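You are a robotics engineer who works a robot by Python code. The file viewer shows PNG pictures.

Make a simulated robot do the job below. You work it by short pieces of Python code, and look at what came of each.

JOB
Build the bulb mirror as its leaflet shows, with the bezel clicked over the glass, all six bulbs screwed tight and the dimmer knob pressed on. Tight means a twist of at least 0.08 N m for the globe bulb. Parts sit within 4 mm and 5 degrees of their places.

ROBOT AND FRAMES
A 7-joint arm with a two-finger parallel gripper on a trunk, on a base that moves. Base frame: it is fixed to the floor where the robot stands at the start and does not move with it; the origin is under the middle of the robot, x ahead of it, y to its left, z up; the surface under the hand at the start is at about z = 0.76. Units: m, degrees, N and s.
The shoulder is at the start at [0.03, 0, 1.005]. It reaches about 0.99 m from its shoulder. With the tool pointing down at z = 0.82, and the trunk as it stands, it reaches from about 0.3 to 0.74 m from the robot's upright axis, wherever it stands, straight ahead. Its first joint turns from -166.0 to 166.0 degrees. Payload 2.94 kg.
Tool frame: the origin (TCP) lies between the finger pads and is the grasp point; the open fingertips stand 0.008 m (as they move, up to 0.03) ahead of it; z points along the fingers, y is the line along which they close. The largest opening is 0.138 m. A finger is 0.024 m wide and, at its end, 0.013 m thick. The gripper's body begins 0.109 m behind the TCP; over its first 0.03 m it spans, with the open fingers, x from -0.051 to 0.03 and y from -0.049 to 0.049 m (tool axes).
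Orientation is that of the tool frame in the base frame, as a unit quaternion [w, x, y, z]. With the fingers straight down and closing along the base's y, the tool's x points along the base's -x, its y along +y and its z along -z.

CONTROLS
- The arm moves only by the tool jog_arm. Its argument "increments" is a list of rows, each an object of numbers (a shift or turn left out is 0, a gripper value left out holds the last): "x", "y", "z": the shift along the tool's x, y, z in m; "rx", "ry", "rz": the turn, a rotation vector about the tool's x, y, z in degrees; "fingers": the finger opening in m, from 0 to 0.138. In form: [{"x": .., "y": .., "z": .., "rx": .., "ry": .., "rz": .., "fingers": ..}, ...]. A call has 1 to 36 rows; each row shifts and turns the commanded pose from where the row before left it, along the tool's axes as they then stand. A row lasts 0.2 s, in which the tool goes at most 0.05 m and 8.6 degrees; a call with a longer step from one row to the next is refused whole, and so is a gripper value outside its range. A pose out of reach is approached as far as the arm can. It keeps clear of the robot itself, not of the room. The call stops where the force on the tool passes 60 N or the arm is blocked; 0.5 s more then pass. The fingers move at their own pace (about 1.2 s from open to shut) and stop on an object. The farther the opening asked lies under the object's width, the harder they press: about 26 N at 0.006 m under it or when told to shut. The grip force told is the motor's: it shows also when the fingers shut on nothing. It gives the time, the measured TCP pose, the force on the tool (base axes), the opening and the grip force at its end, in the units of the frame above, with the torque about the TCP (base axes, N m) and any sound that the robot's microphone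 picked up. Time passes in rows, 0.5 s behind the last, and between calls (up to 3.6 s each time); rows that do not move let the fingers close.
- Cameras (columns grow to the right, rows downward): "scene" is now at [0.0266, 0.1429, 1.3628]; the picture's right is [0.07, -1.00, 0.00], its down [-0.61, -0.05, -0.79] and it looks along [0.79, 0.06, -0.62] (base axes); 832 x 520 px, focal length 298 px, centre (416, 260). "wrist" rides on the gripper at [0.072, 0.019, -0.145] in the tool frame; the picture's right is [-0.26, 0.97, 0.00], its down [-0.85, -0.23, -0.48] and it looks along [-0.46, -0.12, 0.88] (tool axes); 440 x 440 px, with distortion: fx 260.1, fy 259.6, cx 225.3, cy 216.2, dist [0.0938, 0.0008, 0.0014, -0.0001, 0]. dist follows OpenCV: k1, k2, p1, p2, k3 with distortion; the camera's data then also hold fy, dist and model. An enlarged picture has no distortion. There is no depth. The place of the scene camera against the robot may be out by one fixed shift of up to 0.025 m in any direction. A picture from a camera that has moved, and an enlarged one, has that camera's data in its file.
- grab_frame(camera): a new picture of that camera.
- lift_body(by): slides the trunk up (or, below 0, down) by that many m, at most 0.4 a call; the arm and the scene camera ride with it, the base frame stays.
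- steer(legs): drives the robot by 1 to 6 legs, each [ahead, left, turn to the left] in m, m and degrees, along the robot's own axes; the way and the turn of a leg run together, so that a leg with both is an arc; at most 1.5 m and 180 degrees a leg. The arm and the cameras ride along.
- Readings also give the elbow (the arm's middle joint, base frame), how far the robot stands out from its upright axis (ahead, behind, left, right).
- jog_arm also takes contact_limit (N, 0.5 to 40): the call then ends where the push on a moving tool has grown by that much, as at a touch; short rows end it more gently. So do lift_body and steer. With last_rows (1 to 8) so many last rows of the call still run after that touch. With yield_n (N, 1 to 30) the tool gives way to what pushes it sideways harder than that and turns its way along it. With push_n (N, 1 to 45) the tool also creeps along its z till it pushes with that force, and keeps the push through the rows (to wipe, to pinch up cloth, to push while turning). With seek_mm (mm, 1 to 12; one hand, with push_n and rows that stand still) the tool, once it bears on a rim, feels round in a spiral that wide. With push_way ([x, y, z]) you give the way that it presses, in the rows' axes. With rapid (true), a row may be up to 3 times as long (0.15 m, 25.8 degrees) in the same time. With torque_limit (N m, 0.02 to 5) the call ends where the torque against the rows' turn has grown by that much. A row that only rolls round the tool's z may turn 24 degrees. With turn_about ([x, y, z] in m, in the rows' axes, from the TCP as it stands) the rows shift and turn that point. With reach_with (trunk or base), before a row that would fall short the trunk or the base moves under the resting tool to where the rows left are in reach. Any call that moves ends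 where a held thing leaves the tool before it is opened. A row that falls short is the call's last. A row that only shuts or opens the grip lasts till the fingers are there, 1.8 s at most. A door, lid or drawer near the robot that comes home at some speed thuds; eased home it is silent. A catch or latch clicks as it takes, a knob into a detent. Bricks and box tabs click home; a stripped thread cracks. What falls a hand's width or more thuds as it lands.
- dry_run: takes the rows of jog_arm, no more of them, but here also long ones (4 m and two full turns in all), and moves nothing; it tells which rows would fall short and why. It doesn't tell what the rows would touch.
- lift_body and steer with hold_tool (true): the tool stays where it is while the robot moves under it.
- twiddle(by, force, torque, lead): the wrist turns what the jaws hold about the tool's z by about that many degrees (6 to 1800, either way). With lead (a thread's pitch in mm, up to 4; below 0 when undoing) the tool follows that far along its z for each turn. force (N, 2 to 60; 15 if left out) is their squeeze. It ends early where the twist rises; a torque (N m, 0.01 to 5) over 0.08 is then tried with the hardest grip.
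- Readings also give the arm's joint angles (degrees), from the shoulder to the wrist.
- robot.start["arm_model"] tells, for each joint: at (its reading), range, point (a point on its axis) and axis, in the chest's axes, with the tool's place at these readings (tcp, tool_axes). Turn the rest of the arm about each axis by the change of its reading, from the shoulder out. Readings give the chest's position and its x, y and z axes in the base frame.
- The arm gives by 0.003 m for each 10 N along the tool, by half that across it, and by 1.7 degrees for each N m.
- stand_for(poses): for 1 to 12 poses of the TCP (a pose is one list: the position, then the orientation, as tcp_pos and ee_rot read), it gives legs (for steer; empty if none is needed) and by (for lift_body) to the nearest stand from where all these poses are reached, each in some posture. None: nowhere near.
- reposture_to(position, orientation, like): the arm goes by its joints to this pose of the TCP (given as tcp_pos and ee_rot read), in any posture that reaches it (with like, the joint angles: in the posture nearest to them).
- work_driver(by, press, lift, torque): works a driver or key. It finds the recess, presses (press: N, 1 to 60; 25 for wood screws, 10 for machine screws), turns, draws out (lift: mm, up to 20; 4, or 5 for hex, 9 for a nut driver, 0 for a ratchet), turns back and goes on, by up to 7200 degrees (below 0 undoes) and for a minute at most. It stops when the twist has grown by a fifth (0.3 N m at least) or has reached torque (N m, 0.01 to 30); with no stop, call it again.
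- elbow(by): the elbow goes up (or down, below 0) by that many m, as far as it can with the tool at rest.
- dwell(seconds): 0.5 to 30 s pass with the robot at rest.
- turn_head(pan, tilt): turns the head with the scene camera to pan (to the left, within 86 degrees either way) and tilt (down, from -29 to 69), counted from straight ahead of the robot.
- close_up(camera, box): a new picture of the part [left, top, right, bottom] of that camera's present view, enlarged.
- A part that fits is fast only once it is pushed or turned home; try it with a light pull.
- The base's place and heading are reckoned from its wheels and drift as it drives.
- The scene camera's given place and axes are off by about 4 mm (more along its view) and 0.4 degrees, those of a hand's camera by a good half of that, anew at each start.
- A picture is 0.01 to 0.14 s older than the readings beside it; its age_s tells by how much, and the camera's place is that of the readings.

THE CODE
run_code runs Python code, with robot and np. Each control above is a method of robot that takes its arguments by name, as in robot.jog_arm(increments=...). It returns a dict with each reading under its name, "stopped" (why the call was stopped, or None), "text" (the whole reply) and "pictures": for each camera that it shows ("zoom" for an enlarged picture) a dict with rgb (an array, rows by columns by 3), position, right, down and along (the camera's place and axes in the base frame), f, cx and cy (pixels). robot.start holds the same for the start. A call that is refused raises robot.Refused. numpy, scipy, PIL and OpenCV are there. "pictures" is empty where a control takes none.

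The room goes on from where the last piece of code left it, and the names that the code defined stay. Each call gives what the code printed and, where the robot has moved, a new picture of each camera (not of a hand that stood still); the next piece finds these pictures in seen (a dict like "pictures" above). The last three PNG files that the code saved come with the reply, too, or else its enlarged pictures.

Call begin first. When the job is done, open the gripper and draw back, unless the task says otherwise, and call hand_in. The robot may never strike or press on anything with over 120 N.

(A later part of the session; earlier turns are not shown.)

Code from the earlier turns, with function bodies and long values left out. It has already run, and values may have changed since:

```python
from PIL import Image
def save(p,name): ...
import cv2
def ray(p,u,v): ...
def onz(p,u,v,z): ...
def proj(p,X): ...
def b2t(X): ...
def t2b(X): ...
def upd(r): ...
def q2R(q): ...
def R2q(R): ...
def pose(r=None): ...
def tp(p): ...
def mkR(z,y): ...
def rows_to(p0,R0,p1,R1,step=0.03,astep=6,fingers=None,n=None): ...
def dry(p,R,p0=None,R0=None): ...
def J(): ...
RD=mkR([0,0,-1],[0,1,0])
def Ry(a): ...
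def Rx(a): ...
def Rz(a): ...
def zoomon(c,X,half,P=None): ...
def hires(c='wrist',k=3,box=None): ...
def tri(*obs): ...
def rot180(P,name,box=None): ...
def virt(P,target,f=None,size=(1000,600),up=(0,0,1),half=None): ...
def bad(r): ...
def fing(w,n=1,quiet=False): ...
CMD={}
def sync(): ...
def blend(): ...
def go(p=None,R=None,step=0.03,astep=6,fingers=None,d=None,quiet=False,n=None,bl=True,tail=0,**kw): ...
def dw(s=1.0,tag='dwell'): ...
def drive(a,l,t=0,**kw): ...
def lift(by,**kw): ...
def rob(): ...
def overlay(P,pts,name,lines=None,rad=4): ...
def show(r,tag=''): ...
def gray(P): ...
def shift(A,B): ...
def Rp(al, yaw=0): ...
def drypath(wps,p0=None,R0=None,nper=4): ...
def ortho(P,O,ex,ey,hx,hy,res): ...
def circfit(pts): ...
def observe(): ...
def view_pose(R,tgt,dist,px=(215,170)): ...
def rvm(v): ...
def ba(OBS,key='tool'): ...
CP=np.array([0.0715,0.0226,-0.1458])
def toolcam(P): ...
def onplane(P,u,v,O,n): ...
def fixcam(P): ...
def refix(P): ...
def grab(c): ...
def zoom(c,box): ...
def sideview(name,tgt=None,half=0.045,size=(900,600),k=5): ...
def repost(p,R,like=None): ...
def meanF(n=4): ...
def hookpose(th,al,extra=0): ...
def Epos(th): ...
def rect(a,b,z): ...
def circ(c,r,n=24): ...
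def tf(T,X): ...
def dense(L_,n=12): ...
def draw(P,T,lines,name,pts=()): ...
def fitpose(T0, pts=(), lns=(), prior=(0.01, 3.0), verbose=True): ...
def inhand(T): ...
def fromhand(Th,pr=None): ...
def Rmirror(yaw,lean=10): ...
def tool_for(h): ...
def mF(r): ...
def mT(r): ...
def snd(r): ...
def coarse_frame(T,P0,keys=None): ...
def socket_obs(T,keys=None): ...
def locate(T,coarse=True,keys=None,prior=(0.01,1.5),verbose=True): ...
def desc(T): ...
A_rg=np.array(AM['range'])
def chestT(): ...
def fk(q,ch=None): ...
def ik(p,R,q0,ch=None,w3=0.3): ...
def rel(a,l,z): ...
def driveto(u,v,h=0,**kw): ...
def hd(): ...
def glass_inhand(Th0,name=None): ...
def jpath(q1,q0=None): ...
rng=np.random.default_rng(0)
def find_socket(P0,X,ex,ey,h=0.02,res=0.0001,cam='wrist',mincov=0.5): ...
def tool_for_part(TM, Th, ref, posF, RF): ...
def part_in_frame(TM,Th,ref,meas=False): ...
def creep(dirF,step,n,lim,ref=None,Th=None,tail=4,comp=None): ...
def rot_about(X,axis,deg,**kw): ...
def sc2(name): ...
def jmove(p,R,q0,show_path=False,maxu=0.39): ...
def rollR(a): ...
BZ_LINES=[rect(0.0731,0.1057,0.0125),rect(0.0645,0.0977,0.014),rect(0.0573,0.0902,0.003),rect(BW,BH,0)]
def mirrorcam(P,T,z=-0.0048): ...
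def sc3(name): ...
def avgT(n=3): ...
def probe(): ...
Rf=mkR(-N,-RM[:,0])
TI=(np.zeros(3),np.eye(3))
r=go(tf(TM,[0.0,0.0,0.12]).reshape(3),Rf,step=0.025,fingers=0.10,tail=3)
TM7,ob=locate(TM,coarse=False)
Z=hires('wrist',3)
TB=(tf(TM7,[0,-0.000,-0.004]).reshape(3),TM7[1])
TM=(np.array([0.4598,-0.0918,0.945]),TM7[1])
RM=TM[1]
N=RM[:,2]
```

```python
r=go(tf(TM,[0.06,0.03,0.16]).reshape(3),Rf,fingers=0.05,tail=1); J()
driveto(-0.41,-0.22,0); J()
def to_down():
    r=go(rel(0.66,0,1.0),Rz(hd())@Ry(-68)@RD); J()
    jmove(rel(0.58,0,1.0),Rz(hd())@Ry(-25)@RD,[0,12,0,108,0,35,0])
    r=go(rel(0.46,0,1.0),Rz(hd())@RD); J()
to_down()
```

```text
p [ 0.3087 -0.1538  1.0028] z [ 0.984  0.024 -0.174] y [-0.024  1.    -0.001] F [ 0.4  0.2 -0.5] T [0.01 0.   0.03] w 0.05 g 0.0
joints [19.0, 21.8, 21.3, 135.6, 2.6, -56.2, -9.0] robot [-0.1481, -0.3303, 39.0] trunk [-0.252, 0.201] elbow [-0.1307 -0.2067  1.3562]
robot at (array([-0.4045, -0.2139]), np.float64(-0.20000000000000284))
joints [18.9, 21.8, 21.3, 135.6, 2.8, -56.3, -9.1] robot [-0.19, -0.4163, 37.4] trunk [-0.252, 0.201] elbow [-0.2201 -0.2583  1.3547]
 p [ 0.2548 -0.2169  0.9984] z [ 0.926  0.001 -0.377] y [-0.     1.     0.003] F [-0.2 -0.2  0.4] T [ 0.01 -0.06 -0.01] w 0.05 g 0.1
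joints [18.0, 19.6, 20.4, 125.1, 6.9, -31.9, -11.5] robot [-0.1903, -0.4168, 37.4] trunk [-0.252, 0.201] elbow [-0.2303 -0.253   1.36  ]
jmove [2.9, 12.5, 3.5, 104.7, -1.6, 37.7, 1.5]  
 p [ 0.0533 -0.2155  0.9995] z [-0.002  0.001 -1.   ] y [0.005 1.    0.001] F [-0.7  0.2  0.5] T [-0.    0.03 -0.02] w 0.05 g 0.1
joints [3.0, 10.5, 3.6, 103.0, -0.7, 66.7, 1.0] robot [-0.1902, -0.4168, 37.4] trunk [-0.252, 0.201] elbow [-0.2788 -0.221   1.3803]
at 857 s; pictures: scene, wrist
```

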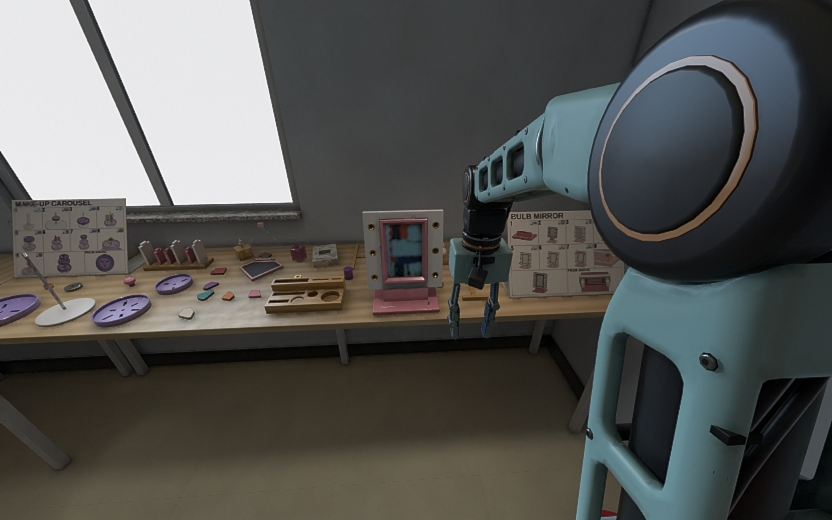

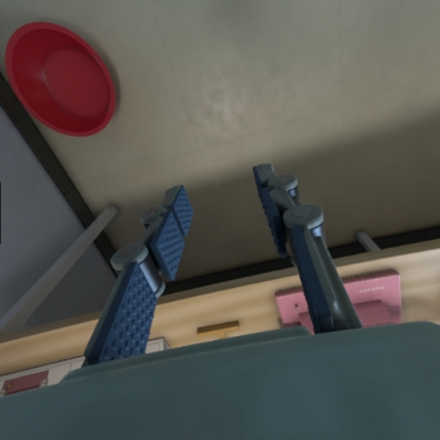

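```python
Z=zoom('scene',[490,205,640,299]); save(Z,'leaf.png')
cp,cR=chestT()
for ur in (0.10,0.15):
  for dz in (0.0,0.1,0.18):
    for tgt in ([0.692,-0.26,0.831],[0.812,-0.20,0.831],[0.812,-0.20,0.95],[0.812,-0.26,1.1]):
        ch=(np.array([ur-0.004,-0.26,cp[2]+dz]),np.eye(3))
        q,e=ik(np.array(tgt),RD,np.array([0,40,0,60,0,70,0.]),ch=ch,w3=1)
        p,R,pts=fk(q,ch)
        S,E,W=pts[1],pts[3],pts[5]
        zs=np.interp(0.48,[S[0],E[0],W[0]],[S[2],E[2],W[2]])
        print(ur,dz,tgt,q.round(0),'err',round(e,1),'elbow',E.round(2),'wrist',W.round(2),'z at mirror',round(zs,3))
```

```text
0.1 0.0 [0.692, -0.26, 0.831] [ 0. 41.  0. 85. -0. 54. -0.] err 0.0 elbow [ 0.39 -0.26  1.28] wrist [ 0.69 -0.26  1.1 ] z at mirror 1.227
0.1 0.0 [0.812, -0.2, 0.831] [-5. 65.  0. 39. -0. 76.  5.] err 0.0 elbow [ 0.47 -0.23  1.15] wrist [ 0.81 -0.2   1.1 ] z at mirror 1.151
0.1 0.0 [0.812, -0.2, 0.95] [ -5.  69.  -0.  11.   0. 100.   5.] err 0.6 elbow [ 0.47 -0.23  1.13] wrist [ 0.81 -0.2   1.22] z at mirror 1.13
0.1 0.0 [0.812, -0.26, 1.1] [ -1.  57.  -5.  11.   5. 106.  -0.] err 26.5 elbow [ 0.45 -0.26  1.2 ] wrist [ 0.76 -0.26  1.36] z at mirror 1.213
0.1 0.1 [0.692, -0.26, 0.831] [ 0. 51.  0. 86. -0. 44. -0.] err 0.0 elbow [ 0.43 -0.26  1.33] wrist [ 0.69 -0.26  1.1 ] z at mirror 1.287
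0.1 0.1 [0.812, -0.2, 0.831] [-5. 72. -0. 41. -0. 67.  5.] err 0.0 elbow [ 0.48 -0.23  1.21] wrist [ 0.81 -0.2   1.1 ] z at mirror 1.208
0.1 0.1 [0.812, -0.2, 0.95] [-5. 64.  0. 37. -0. 79.  5.] err 0.0 elbow [ 0.46 -0.23  1.26] wrist [ 0.81 -0.2   1.22] z at mirror 1.256
0.1 0.1 [0.812, -0.26, 1.1] [ -0.  65.  -1.  11.   1. 103.  -0.] err 7.1 elbow [ 0.47 -0.26  1.25] wrist [ 0.8  -0.26  1.37] z at mirror 1.257
0.1 0.18 [0.692, -0.26, 0.831] [ 0. 60.  0. 83. -0. 37. -0.] err 0.0 elbow [ 0.45 -0.26  1.36] wrist [ 0.69 -0.26  1.1 ] z at mirror 1.335
0.1 0.18 [0.812, -0.2, 0.831] [-5. 81. -0. 36. -0. 63.  5.] err 0.0 elbow [ 0.49 -0.23  1.23] wrist [ 0.81 -0.2   1.1 ] z at mirror 1.231
0.1 0.18 [0.812, -0.2, 0.95] [-5. 69. -0. 41. -0. 70.  5.] err 0.0 elbow [ 0.47 -0.23  1.31] wrist [ 0.81 -0.2   1.22] z at mirror 1.308
0.1 0.18 [0.812, -0.26, 1.1] [-0. 62. -0. 29. -0. 88. -0.] err 0.0 elbow [ 0.46 -0.26  1.35] wrist [ 0.81 -0.26  1.37] z at mirror 1.349
0.15 0.0 [0.692, -0.26, 0.831] [ 0. 34.  0. 97. -0. 48. -0.] err 0.0 elbow [ 0.41 -0.26  1.31] wrist [ 0.69 -0.26  1.1 ] z at mirror 1.257
0.15 0.0 [0.812, -0.2, 0.831] [-5. 53.  0. 62. -0. 65.  5.] err 0.0 elbow [ 0.48 -0.23  1.22] wrist [ 0.81 -0.2   1.1 ] z at mirror 1.22
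0.15 0.0 [0.812, -0.2, 0.95] [-5. 47.  0. 53. -0. 80.  5.] err 0.0 elbow [ 0.46 -0.23  1.25] wrist [ 0.81 -0.2   1.22] z at mirror 1.248
0.15 0.0 [0.812, -0.26, 1.1] [ -0.  56.  -1.  11.   1. 112.  -0.] err 4.2 elbow [ 0.49 -0.26  1.2 ] wrist [ 0.8  -0.26  1.37] z at mirror 1.195
0.15 0.1 [0.692, -0.26, 0.831] [ 0. 45.  0. 98. -0. 37. -0.] err 0.0 elbow [ 0.45 -0.26  1.36] wrist [ 0.69 -0.26  1.1 ] z at mirror 1.334
0.15 0.1 [0.812, -0.2, 0.831] [-5. 61. -0. 64. -0. 55.  5.] err 0.0 elbow [ 0.51 -0.23  1.27] wrist [ 0.81 -0.2   1.1 ] z at mirror 1.263
0.15 0.1 [0.812, -0.2, 0.95] [-5. 52.  0. 62. -0. 67.  5.] err 0.0 elbow [ 0.48 -0.23  1.33] wrist [ 0.81 -0.2   1.22] z at mirror 1.327
0.15 0.1 [0.812, -0.26, 1.1] [-0. 47. -0. 46. -0. 87. -0.] err 0.0 elbow [ 0.46 -0.26  1.35] wrist [ 0.81 -0.26  1.37] z at mirror 1.355
0.15 0.18 [0.692, -0.26, 0.831] [ 0. 55.  0. 96. -0. 29. -0.] err 0.0 elbow [ 0.49 -0.26  1.39] wrist [ 0.69 -0.26  1.1 ] z at mirror 1.385
0.15 0.18 [0.812, -0.2, 0.831] [-5. 70. -0. 60.  0. 50.  5.] err 0.0 elbow [ 0.52 -0.23  1.3 ] wrist [ 0.81 -0.2   1.1 ] z at mirror 1.292
0.15 0.18 [0.812, -0.2, 0.95] [-5. 58. -0. 64. -0. 59.  5.] err 0.0 elbow [ 0.5  -0.23  1.38] wrist [ 0.81 -0.2   1.22] z at mirror 1.367
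0.15 0.18 [0.812, -0.26, 1.1] [-0. 48. -0. 57. -0. 75. -0.] err 0.0 elbow [ 0.46 -0.26  1.43] wrist [ 0.81 -0.26  1.37] z at mirror 1.426
at 857 s; pictures: leaf.png
```

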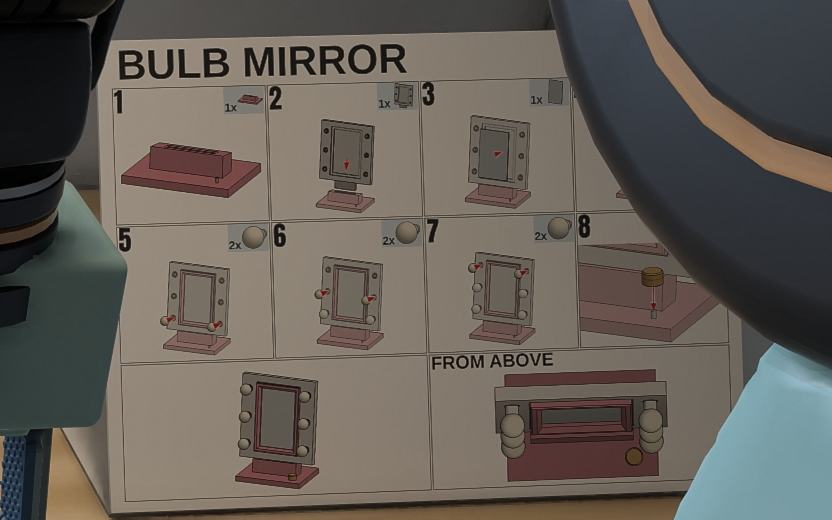

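```python
lift(0.13)
r=go(rel(0.48,0,1.18),Rz(hd())@RD); J()
driveto(0.11,-0.255,0); J()
r=go([0.74,-0.27,1.15],RD); J()
r=go([0.76,-0.27,0.98],RD,tail=2); J()
Z=hires('wrist',3); Image.fromarray(Z['rgb']).save('h0.png')
```

```text
lift p [ 0.0532 -0.2155  1.1289] z [-0.002  0.001 -1.   ] y [0.005 1.    0.001] F [-0.4 -0.1 -0.7] T [-0.01 -0.01  0.  ] w 0.05 g 0.0
joints [-0.3, 10.5, -0.1, 103.0, 0.0, 66.7, 0.4] robot [-0.1902, -0.4168, 37.4] trunk [-0.382, 0.071] elbow [-0.2813 -0.2187  1.5071]
 p [ 0.0752 -0.2146  1.1818] z [-0.002  0.001 -1.   ] y [0.005 1.    0.001] F [ 0.2  0.3 -0.1] T [ 0.02 -0.01  0.04] w 0.05 g 0.1
joints [-0.3, 12.0, -0.1, 92.4, 0.0, 75.8, 0.4] robot [-0.1902, -0.4168, 37.4] trunk [-0.382, 0.071] elbow [-0.2771 -0.2179  1.5081]
robot at (array([ 0.0917, -0.2534]), np.float64(-0.10000000000000142))
joints [-0.4, 11.9, -0.1, 92.6, 0.0, 75.6, 0.4] robot [0.2273, -0.1448, 37.5] trunk [-0.382, 0.072] elbow [ 0.2309 -0.2525  1.5056]
 p [ 0.7399 -0.2708  1.1479] z [-0.004 -0.001 -1.   ] y [ 0.001  1.    -0.001] F [ 0.4 -0.2  1.2] T [-0.02 -0.03  0.01] w 0.05 g 0.0
joints [1.3, 41.8, -0.4, 51.9, 0.3, 86.6, -1.5] robot [0.2277, -0.1445, 37.5] trunk [-0.382, 0.072] elbow [ 0.3896 -0.2626  1.407 ]
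 p [ 0.7598 -0.2682  0.9766] z [-0.002  0.001 -1.   ] y [0.001 1.    0.001] F [-0.3 -0.1  0.6] T [ 0.02 -0.04 -0.01] w 0.05 g 0.0 Fmean [ 0.62  0.14 -0.57]
joints [1.2, 51.5, -0.4, 62.1, 0.3, 66.4, -1.4] robot [0.2277, -0.1445, 37.5] trunk [-0.382, 0.072] elbow [ 0.4252 -0.2595  1.3592]
at 866 s; pictures: scene, wrist, h0.png
```

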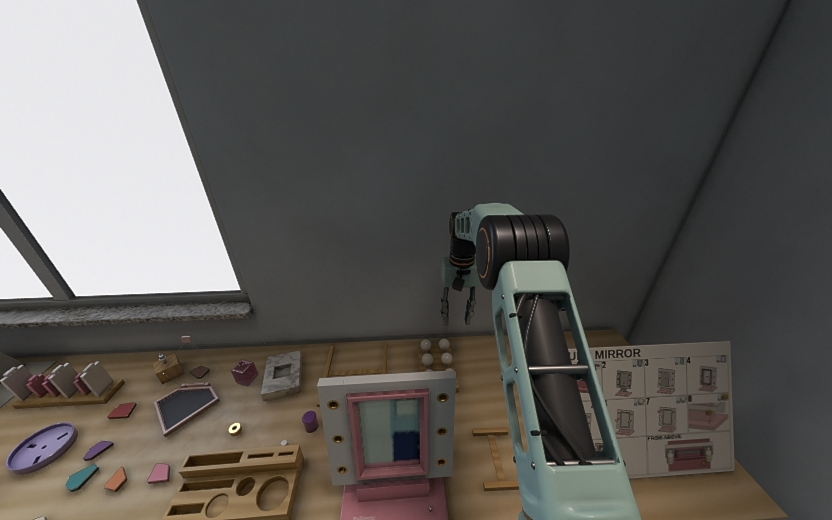

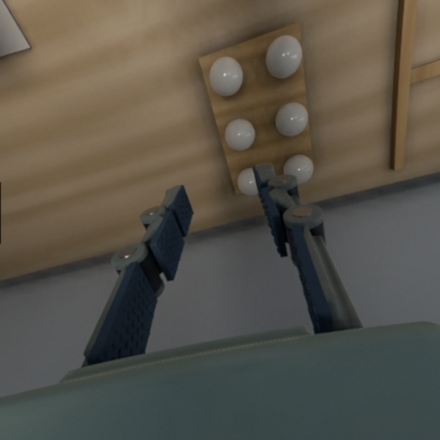

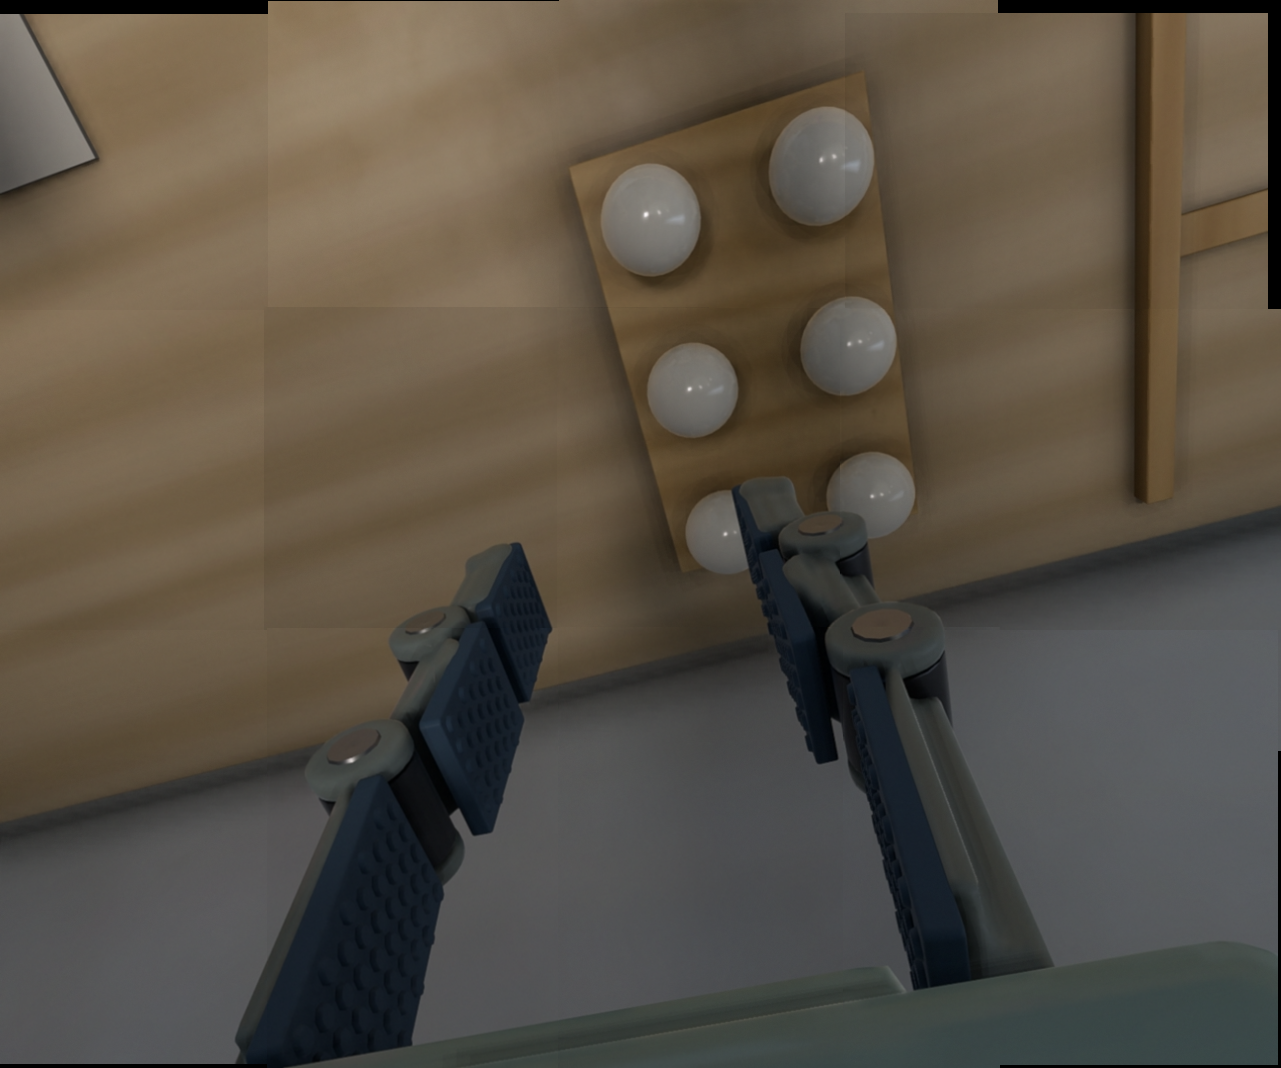

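```python
def find_globe(P0,X,r0=0.0165,cam='wrist',tol=0.3,show_=None,Z=None):
    X=np.asarray(X,float)
    uv=proj(P0,X)[0]; Hh,Ww=P0['rgb'].shape[:2]
    dist=np.linalg.norm(X-P0['position']); hb=max(Hh/12,2.0*r0/dist*P0['f'])
    if Z is None:
        x0=np.clip(uv[0]-hb,0,Ww-2*hb); y0=np.clip(uv[1]-hb,0,Hh-2*hb)
        Z=zoom(cam,[x0,y0,x0+2*hb,y0+2*hb])
    o=Z['position']; Xc=X.copy()
    for it in range(2):
        a=(Xc-o)/np.linalg.norm(Xc-o); ex=Z['right']-a*(Z['right']@a); ex/=np.linalg.norm(ex); ey=np.cross(a,ex)
        res=0.0001; h=r0*1.75
        im=ortho(Z,o+a*dist,ex,ey,h,h,res); f=cv2.GaussianBlur(im.astype(np.float32),(0,0),1.8)
        s=(f[...,0]-f[...,2])/(f[...,0]+f[...,2]+10); L=np.log(f.mean(2)+10)
        n=im.shape[0]; c=np.array([h/res,h/res]); pts=[]
        th=np.linspace(0,2*np.pi,120,endpoint=False); t_=tol if it==0 else 0.1
        r1=r0/res if it==0 else rr
        rs=np.arange(r1*(1-t_*1.5),r1*(1+t_*1.5),0.5)
        xs=(c[0]+np.outer(np.cos(th),rs)).astype(np.float32); ys=(c[1]+np.outer(np.sin(th),rs)).astype(np.float32)
        S=cv2.remap(s,xs,ys,cv2.INTER_LINEAR); LL=cv2.remap(L.astype(np.float32),xs,ys,cv2.INTER_LINEAR)
        g=np.abs(np.gradient(S,axis=1))*3+np.abs(np.gradient(LL,axis=1))*0.6
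        k=g.argmax(1); pts=np.c_[xs[np.arange(len(th)),k],ys[np.arange(len(th)),k]].astype(float)
        bb=None
        for j in range(300):
            try: cc,rr=circfit(pts[rng.choice(len(pts),3,replace=False)])
            except Exception: continue
            if not 0.75<rr*res/r0<1.25: continue
            inl=np.abs(np.linalg.norm(pts-cc,axis=1)-rr)<2.0
            if bb is None or inl.sum()>bb.sum(): bb=inl
        if bb is None: return None
        for j in range(3):
            cc,rr=circfit(pts[bb]); bb=np.abs(np.linalg.norm(pts-cc,axis=1)-rr)<2.0
        Xc=o+a*dist+(cc[0]*res-h)*ex+(cc[1]*res-h)*ey
    for p_ in pts[bb]: cv2.circle(im,tuple(np.round(p_).astype(int)),1,(0,255,0),-1)
    d=(Xc-o)/np.linalg.norm(Xc-o); sa=np.sin(np.arctan(rr*res/dist))
    return dict(o=o,d=d,sa=sa,q=bb.mean(),im=im,X=o+d*r0/sa,Z=Z)
P=grab('wrist')
pix={'nR':(651,220),'nL':(821,166),'mR':(693,390),'mL':(848,346),'fR':(728,532),'fL':(871,495)}
G0={k:onz(Z,*p,0.81) for k,p in pix.items()}
V1={k:find_globe(P,G0[k]) for k in G0}
for k in V1: print(k,G0[k],V1[k]['X'],V1[k]['q'])
r=go([0.80,-0.20,0.93],RD,fingers=0.10,tail=3); J()
P=grab('wrist')
V2={k:find_globe(P,G0[k]) for k in G0 if k[0]!='n'}
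r=go([0.72,-0.31,0.93],RD,tail=3); J()
P=grab('wrist')
V3={k:find_globe(P,G0[k]) for k in G0}
def tri_rays(L):
    A=sum(np.eye(3)-np.outer(v['d'],v['d']) for v in L); b=sum((np.eye(3)-np.outer(v['d'],v['d']))@v['o'] for v in L); X=np.linalg.solve(A,b)
    return X,[round(np.linalg.norm(X-v['o'])*v['sa']*1000,2) for v in L],[round(np.linalg.norm(np.cross(X-v['o'],v['d']))*1000,2) for v in L],[round(v['q'],2) for v in L]
for k in G0:
    L=[V[k] for V in (V1,V2,V3) if k in V and V[k] and V[k]['q']>0.5]
    if len(L)>1: print(k,tri_rays(L))
ims=[cv2.resize(V[k]['im'],(240,240)) if k in V and V[k] else np.zeros((240,240,3),np.uint8) for V in (V1,V2,V3) for k in G0]
Image.fromarray(np.vstack([np.hstack(ims[i*6:i*6+6]) for i in range(3)])).save('g.png')
```

```text
nR [ 0.6934 -0.2483  0.81  ] [ 0.6935 -0.2485  0.8272] 1.0
nL [ 0.6929 -0.1884  0.81  ] [ 0.6931 -0.1919  0.8274] 1.0
mR [ 0.7535 -0.2478  0.81  ] [ 0.75   -0.2481  0.8277] 1.0
mL [ 0.7531 -0.188   0.81  ] [ 0.7497 -0.1916  0.8275] 1.0
fR [ 0.8136 -0.2474  0.81  ] [ 0.8069 -0.2479  0.8268] 0.6333333333333333
fL [ 0.8132 -0.1874  0.81  ] [ 0.8063 -0.1912  0.8275] 0.8166666666666667
 p [ 0.7994 -0.1991  0.9314] z [ 0.006 -0.    -1.   ] y [ 0.003  1.    -0.   ] F [-0.2 -0.4 -0.3] T [ 0.02  0.01 -0.01] w 0.0994 g 0.1 Fmean [ 0.05  0.34 -0.14]
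joints [-4.8, 63.3, -0.3, 46.8, 0.2, 69.5, 4.7] robot [0.2277, -0.1445, 37.5] trunk [-0.382, 0.072] elbow [ 0.4595 -0.2251  1.2955]
 p [ 0.7208 -0.3118  0.9315] z [ 0.001  0.004 -1.   ] y [0.001 1.    0.004] F [-0.1 -0.5 -0.2] T [-0.02  0.01 -0.03] w 0.0994 g 0.1 Fmean [-0.27 -0.58  0.15]
joints [5.4, 48.7, -0.2, 75.9, 0.4, 55.3, -5.6] robot [0.2277, -0.1445, 37.5] trunk [-0.382, 0.072] elbow [ 0.4139 -0.2844  1.3732]
nR (array([ 0.6931, -0.2479,  0.8064]), [np.float64(17.65), np.float64(17.59)], [np.float64(0.91), np.float64(0.91)], [np.float64(1.0), np.float64(1.0)])
nL (array([ 0.6928, -0.1874,  0.8059]), [np.float64(17.7), np.float64(17.57)], [np.float64(0.83), np.float64(0.83)], [np.float64(1.0), np.float64(1.0)])
mR (array([ 0.7532, -0.2477,  0.8075]), [np.float64(17.61), np.float64(17.47), np.float64(17.55)], [np.float64(1.04), np.float64(0.17), np.float64(1.06)], [np.float64(1.0), np.float64(1.0), np.float64(0.72)])
mL (array([ 0.7528, -0.1876,  0.8077]), [np.float64(17.59), np.float64(17.47), np.float64(17.52)], [np.float64(0.99), np.float64(0.24), np.float64(1.04)], [np.float64(1.0), np.float64(1.0), np.float64(0.84)])
fR (array([ 0.8133, -0.2473,  0.8075]), [np.float64(17.55), np.float64(17.49), np.float64(17.57)], [np.float64(1.28), np.float64(0.31), np.float64(1.11)], [np.float64(0.63), np.float64(1.0), np.float64(0.73)])
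fL (array([ 0.8128, -0.1876,  0.8091]), [np.float64(17.51), np.float64(17.4)], [np.float64(0.68), np.float64(0.68)], [np.float64(0.82), np.float64(1.0)])
at 869 s; pictures: scene, wrist, g.png
```

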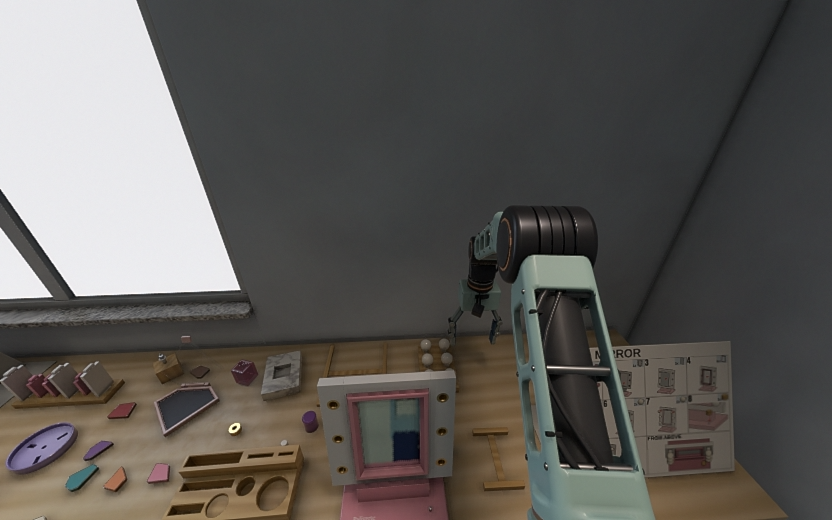

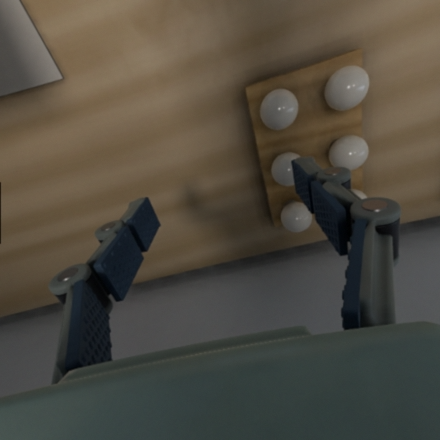

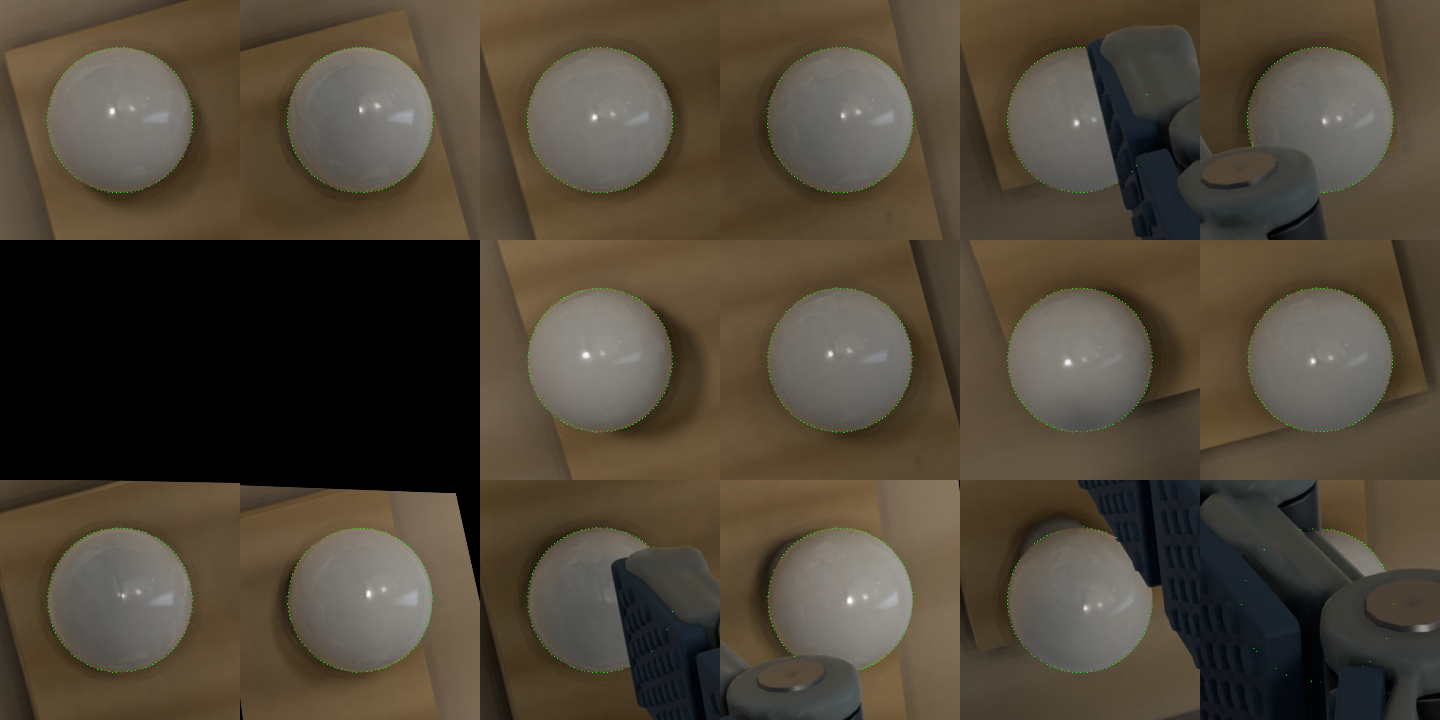

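```python
RG=0.0175
GB={'nR':[0.693,-0.2479,0.808],'nL':[0.693,-0.1876,0.808],'mR':[0.753,-0.2477,0.808],'mL':[0.753,-0.1876,0.808],'fR':[0.813,-0.2473,0.808],'fL':[0.813,-0.1876,0.808]}
GB={k:np.array(v) for k,v in GB.items()}
print(A_rg)
def globe_tool(Xt,tol=0.3):
    # globe centre in tool coords, from one wrist view
    P0=grab('wrist'); Q=toolcam(P0); Xt=np.array(Xt,float)
    uv=proj(Q,Xt)[0]; dist=np.linalg.norm(Xt-CP); hb=max(440/12,2.2*RG/dist*Q['f'])
    x0=np.clip(uv[0]-hb,0,440-2*hb); y0=np.clip(uv[1]-hb,0,440-2*hb)
    Z=toolcam(zoom('wrist',[x0,y0,x0+2*hb,y0+2*hb]))
    g=find_globe(Q,Xt,RG,Z=Z,tol=tol); return g
k='nR'
r=go(GB[k]+[0,0,0.075],RD,fingers=0.047,tail=3); J()
g=globe_tool([0,0,0.075]); print(g['X']*1000,g['q'])
d=CMD['R']@(g['X']-[0,0,0.075]); d[2]=0
r=go(CMD['p']+d-[0,0,0.025],step=0.01,tail=3,bl=False)
g2=globe_tool([0,0,0.05]); print(g2['X']*1000,g2['q'])
Image.fromarray(np.hstack([g['im'],g2['im']])).save('g.png')
```

```text
[[-164.  164.]
 [ -84.  118.]
 [-147.  147.]
 [   2.  147.]
 [-164.  164.]
 [-115.  115.]
 [-172.  172.]]
 p [ 0.6938 -0.248   0.8824] z [ 0.001 -0.003 -1.   ] y [-0.002  1.    -0.003] F [-0.3  0.5 -0.1] T [-0.01 -0.04 -0.02] w 0.0476 g 0.1 Fmean [-0.14  0.44 -0.42]
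joints [-0.9, 49.1, -0.4, 84.6, 0.1, 46.2, 0.5] robot [0.2277, -0.1445, 37.5] trunk [-0.382, 0.072] elbow [ 0.417  -0.2507  1.3718]
[ 0.8551  0.5086 73.3442] 1.0
 p [ 0.6933 -0.2477  0.8582] z [ 0.001 -0.003 -1.   ] y [-0.002  1.    -0.003] F [ 0.8 -0.5  0.2] T [0.01 0.   0.02] w 0.0472 g 0.0 Fmean [0.2  0.16 0.02]
[ 0.6831  0.2301 49.4485] 1.0
at 872 s; pictures: scene, wrist, g.png
```

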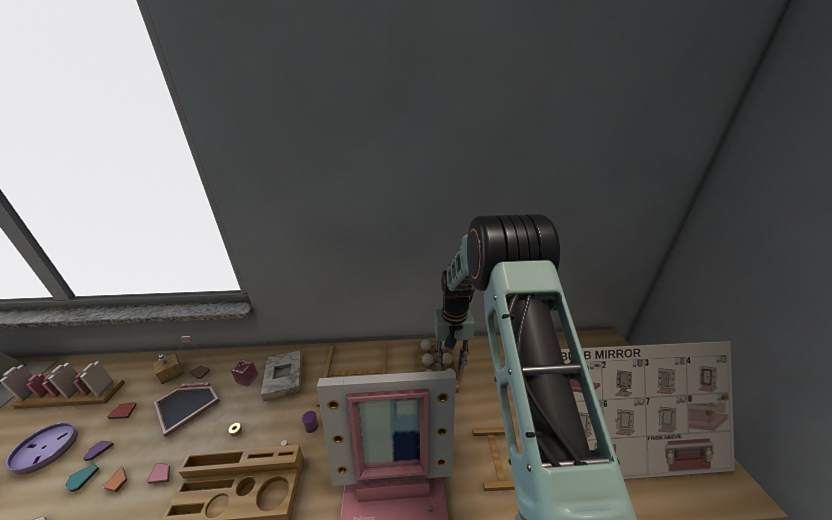

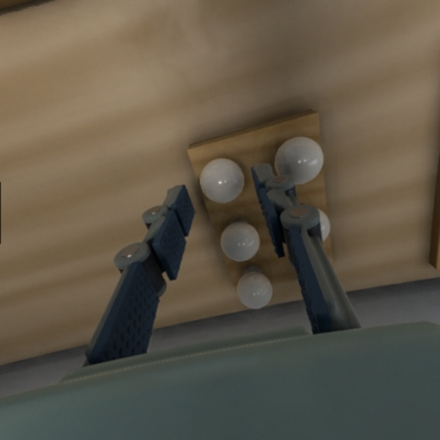

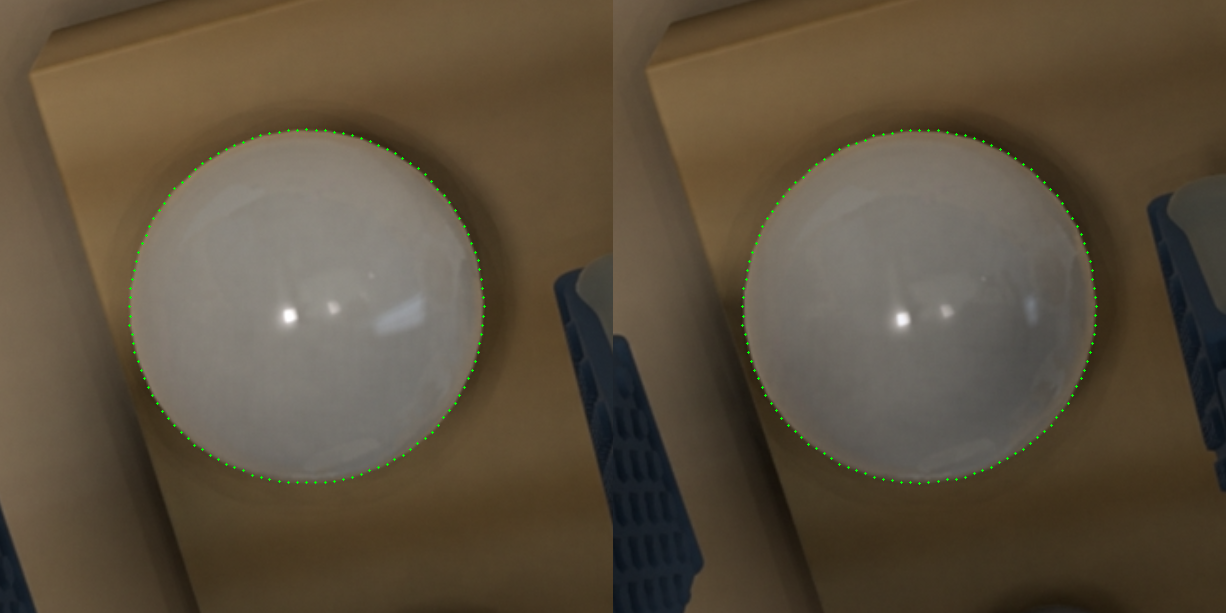

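```python
d=CMD['R']@(g2['X']-[0,0,0.019])
W0F,T0=avgT(3)
r=go(CMD['p']+d*0.6,step=0.006,tail=2,bl=False); r=go(CMD['p']+d*0.4,step=0.004,tail=3,bl=False)
g3=globe_tool([0,0,0.019]); print(g3['X']*1000,g3['q'])
Image.fromarray(g3['im']).save('g.png')
```

```text
p [ 0.693  -0.2479  0.8394] z [ 0.001 -0.003 -1.   ] y [-0.002  1.    -0.003] F [0.2 0.4 0.4] T [0.01 0.   0.  ] w 0.0472 g 0.0 Fmean [-0.26  0.11  0.14]
 p [ 0.6917 -0.2469  0.8283] z [ 0.001 -0.003 -1.   ] y [-0.002  1.    -0.003] F [-0.7  0.8  0.1] T [0.   0.02 0.  ] w 0.0475 g 0.0 Fmean [-0.13 -0.07 -0.14]
[-1.3834 -1.109  18.9511] 0.9416666666666667
at 876 s; pictures: scene, wrist, g.png
```

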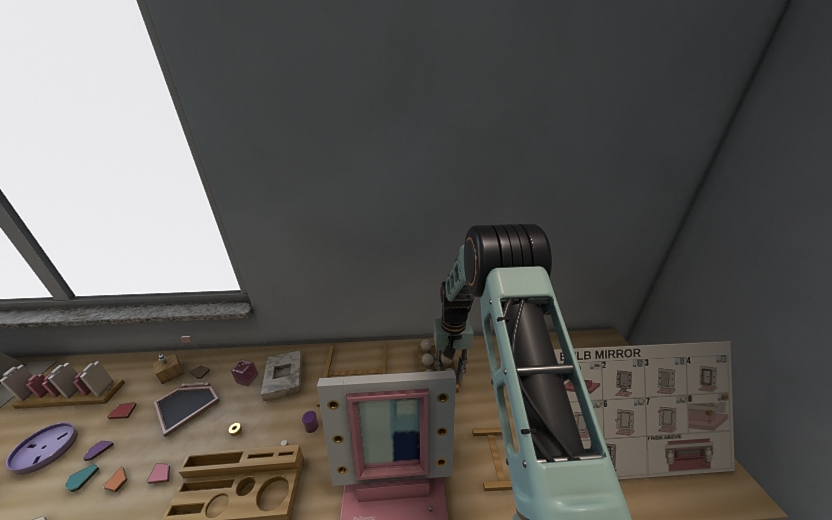

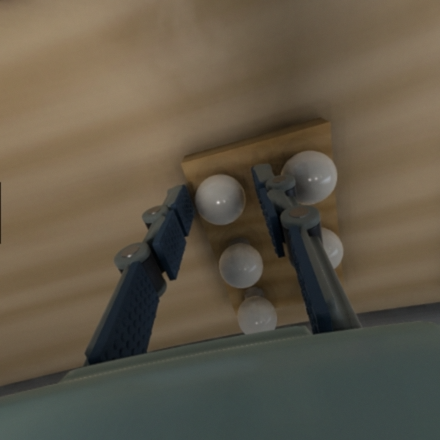

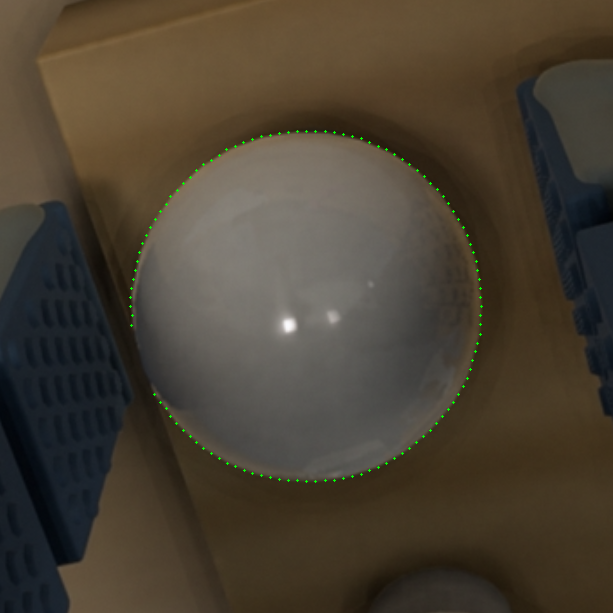

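```python
ZG=0.019
def servo_globe(zt=ZG,n=6,tol=0.0004):
    for i in range(n):
        g=globe_tool([0,0,zt]); e=g['X']-[0,0,zt]; print('  globe',(e*1000).round(2),round(g['q'],2))
        assert g['q']>0.6 and np.linalg.norm(e)<0.006
        if max(abs(e[0]),abs(e[1]))<tol and abs(e[2])<0.001: return g
        go(CMD['p']+CMD['R']@e*0.8,step=0.002,tail=2,bl=False,quiet=True)
    return g
g=servo_globe()
r=fing(0.039,n=2); g=globe_tool([0,0,ZG]); print(g['X']*1000)
r=fing(0.030,n=4); g=globe_tool([0,0,ZG]); print(g['X']*1000,g['q'],snd(r))
r=go(CMD['p']+[0,0,0.006],step=0.002,tail=3,bl=False)
r=go(CMD['p']+[0,0,0.02],step=0.004,tail=3,bl=False); print(snd(r))
g=globe_tool([0,0,ZG]); print(g['X']*1000,g['q'])
r=go(CMD['p']+[0,0,0.05],step=0.012,tail=3)
g=globe_tool([0,0,ZG]); print(g['X']*1000,g['q'])
Image.fromarray(g['im']).save('g.png')
```

```text
globe [-1.37 -1.11 -0.09] 0.97
  globe [-0.52 -0.03 -0.01] 1.0
  globe [ 0.52  0.02 -0.07] 1.0
  globe [-0.11  0.51 -0.04] 1.0
  globe [-0.14  0.33  0.83] 1.0
 p [ 0.6925 -0.2474  0.8286] z [ 0.001 -0.003 -1.   ] y [-0.002  1.    -0.003] F [-0.1  0.1 -0.5] T [0.01 0.04 0.02] w 0.0397 g 0.0 Fmean [ 0.1  -0.12 -0.22]
[-0.0971  0.363  19.7108]
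 p [ 0.6925 -0.2474  0.8286] z [ 0.001 -0.003 -1.   ] y [-0.002  1.    -0.003] F [ 0.3 -0.4  0.1] T [-0.02  0.    0.01] w 0.0344 g 12.7 Fmean [0.23 0.17 0.02]
[-0.0651  0.4117 19.6286] 0.7416666666666667 []
 p [ 0.6932 -0.248   0.8351] z [ 0.001 -0.003 -1.   ] y [-0.002  1.    -0.003] F [-0.3  0.4 -0.5] T [0.02 0.03 0.  ] w 0.0344 g 12.9 Fmean [ 0.17  0.04 -0.04]
 p [ 0.6927 -0.2483  0.8542] z [ 0.001 -0.003 -1.   ] y [-0.002  1.    -0.003] F [ 0.5 -1.9  0. ] T [ 0.01  0.   -0.03] w 0.0344 g 12.4 Fmean [-0.02 -0.05  0.01]
[]
[-0.0934  0.421  19.6159] 0.6166666666666667
 p [ 0.6948 -0.2474  0.9028] z [ 0.001 -0.003 -1.   ] y [-0.002  1.    -0.003] F [-0.2  0.5 -0.9] T [ 0.01  0.02 -0.04] w 0.0344 g 12.7 Fmean [-0.32  0.01  0.08]
[-0.3431  0.234  20.2222] 0.5333333333333333
at 886 s; pictures: scene, wrist, g.png
```

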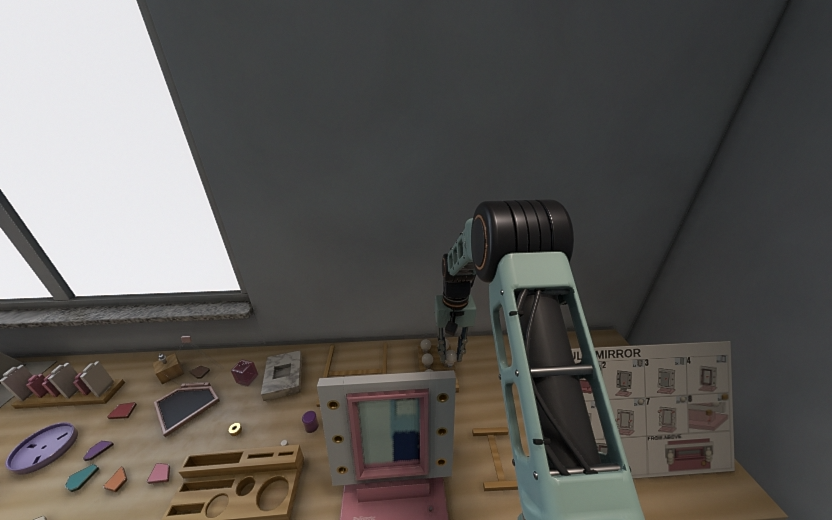

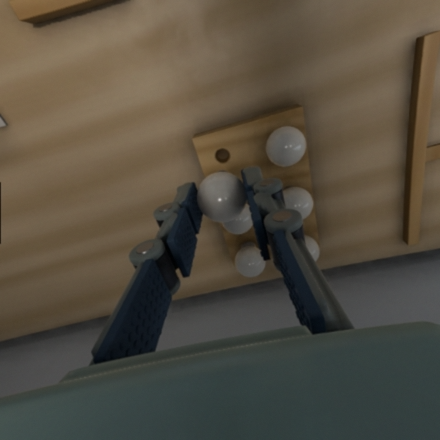

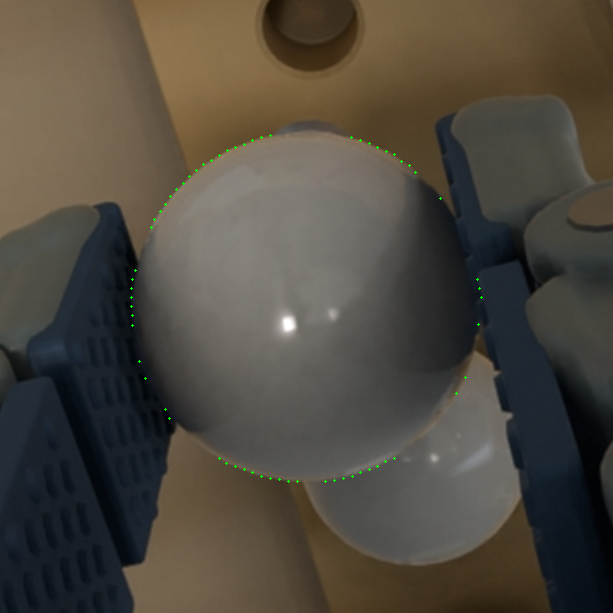

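```python
g_ref=g
r=go([0.70,-0.29,1.00],RD,step=0.025); r=go([0.68,-0.29,1.20],RD); J()
r=go(rel(0.50,0,1.24),Rz(hd())@RD,tail=2); J()
P=grab('scene'); p,R=pose()
Z=zoomon('scene',p+R@[0,0,0.03],0.05,P); save(Z,'z.png')
g=globe_tool([0,0,ZG]); print(g['X']*1000,g['q']); Image.fromarray(g['im']).save('g.png')
```

```text
p [ 0.7018 -0.2884  0.9998] z [ 0.001 -0.003 -1.   ] y [-0.002  1.    -0.003] F [ 0.3 -0.3  0.2] T [-0.04  0.    0.04] w 0.0344 g 12.5
 p [ 0.678  -0.2904  1.2026] z [-0.001 -0.004 -1.   ] y [-0.002  1.    -0.004] F [-0.1 -0.8 -0.7] T [-0.03 -0.   -0.03] w 0.0344 g 12.7
joints [3.3, 28.9, -0.6, 64.4, 0.1, 86.7, -3.9] robot [0.2277, -0.1445, 37.5] trunk [-0.382, 0.072] elbow [ 0.3247 -0.2659  1.4582]
 p [ 0.5927 -0.2564  1.2394] z [-0.001 -0.004 -1.   ] y [-0.002  1.    -0.004] F [-0.5  0.1 -0.2] T [-0.01  0.02  0.02] w 0.0344 g 12.6 Fmean [-0.78  0.15 -0.12]
joints [0.3, 13.5, 0.3, 80.6, -0.3, 85.9, -0.1] robot [0.2277, -0.1445, 37.5] trunk [-0.382, 0.072] elbow [ 0.2405 -0.255   1.5031]
[-0.447   0.2869 20.3733] 0.5916666666666667
at 891 s; pictures: scene, wrist, z.png, g.png
```

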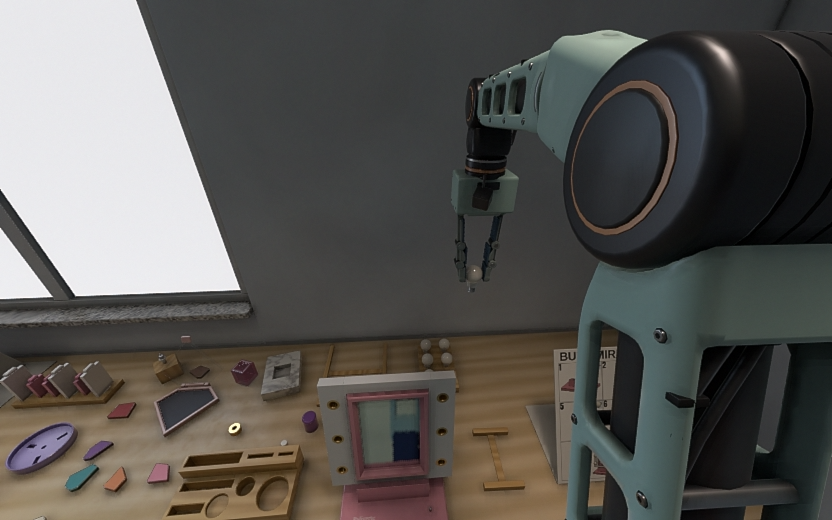

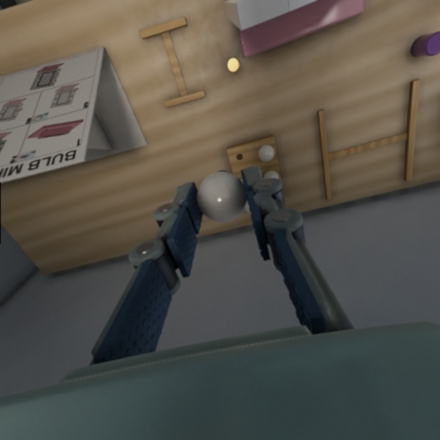

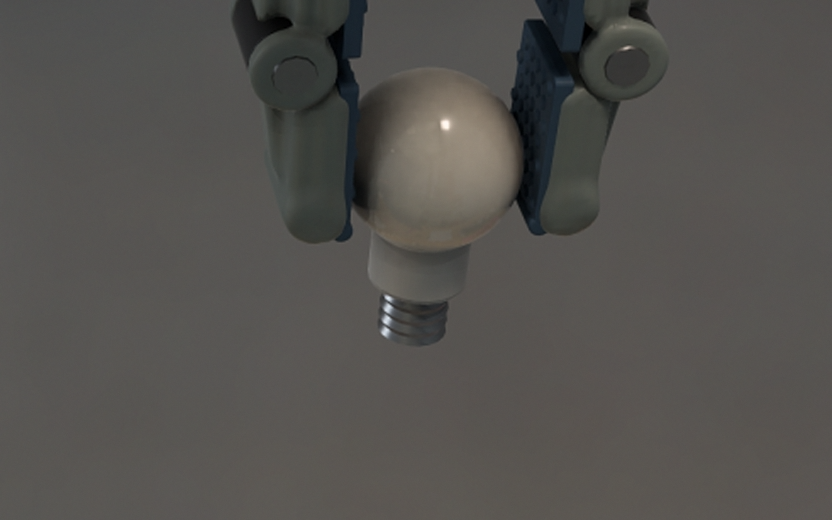

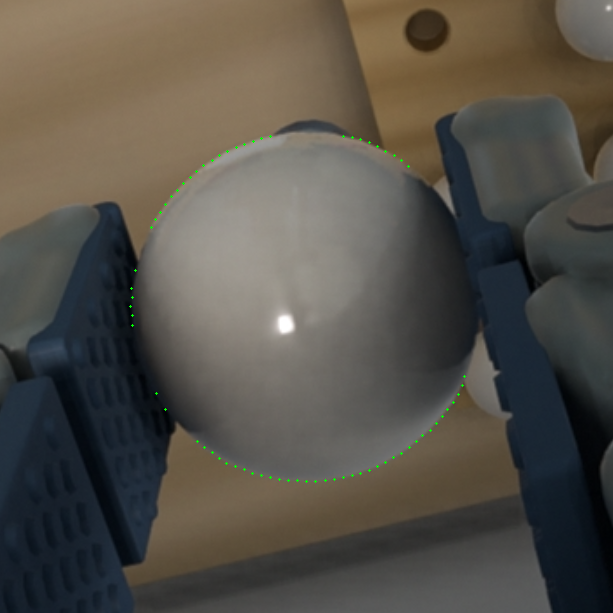

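```python
P=grab('scene'); p,R=pose(); Gc=p+R@[0,0,0.0197]
gs=find_globe(P,Gc,RG,cam='scene',Z=Z,tol=0.3); print(gs['X']-Gc,gs['q'])
Gs=gs['o']+gs['d']*np.linalg.norm(Gc-gs['o'])
V=virt(Z,Gs+R[:,2]*0.015,half=0.035,size=(900,900),up=-R[:,2])
def ring(c,ax,r,n=48):
    ex=np.cross(ax,[0.3,0.5,0.8]); ex/=np.linalg.norm(ex); ey=np.cross(ax,ex); t=np.linspace(0,2*np.pi,n)
    return c+r*(np.outer(np.cos(t),ex)+np.outer(np.sin(t),ey))
def drawbulb(V,G,ax,name=None,Ln=0.0272,Ls=0.039,rn=0.0096,rs=0.0068):
    im=np.ascontiguousarray(V['rgb']).copy(); d=(G-V['position']); d/=np.linalg.norm(d)
    for X in (ring(G,d,RG),ring(G+ax*Ln,ax,rn),ring(G+ax*Ls,ax,rs)):
        for uv in proj(V,X): cv2.circle(im,tuple(np.round(uv).astype(int)),1,(0,255,255),-1)
    if name: Image.fromarray(im).save(name)
    return im
_=drawbulb(V,Gs,R[:,2],'v.png')
print(np.degrees(np.arccos(gs['d']@R[:,2])))
```

```text
[ 0.0126 -0.004   0.0042] 0.5
57.98193426881223
at 891 s; pictures: v.png
```

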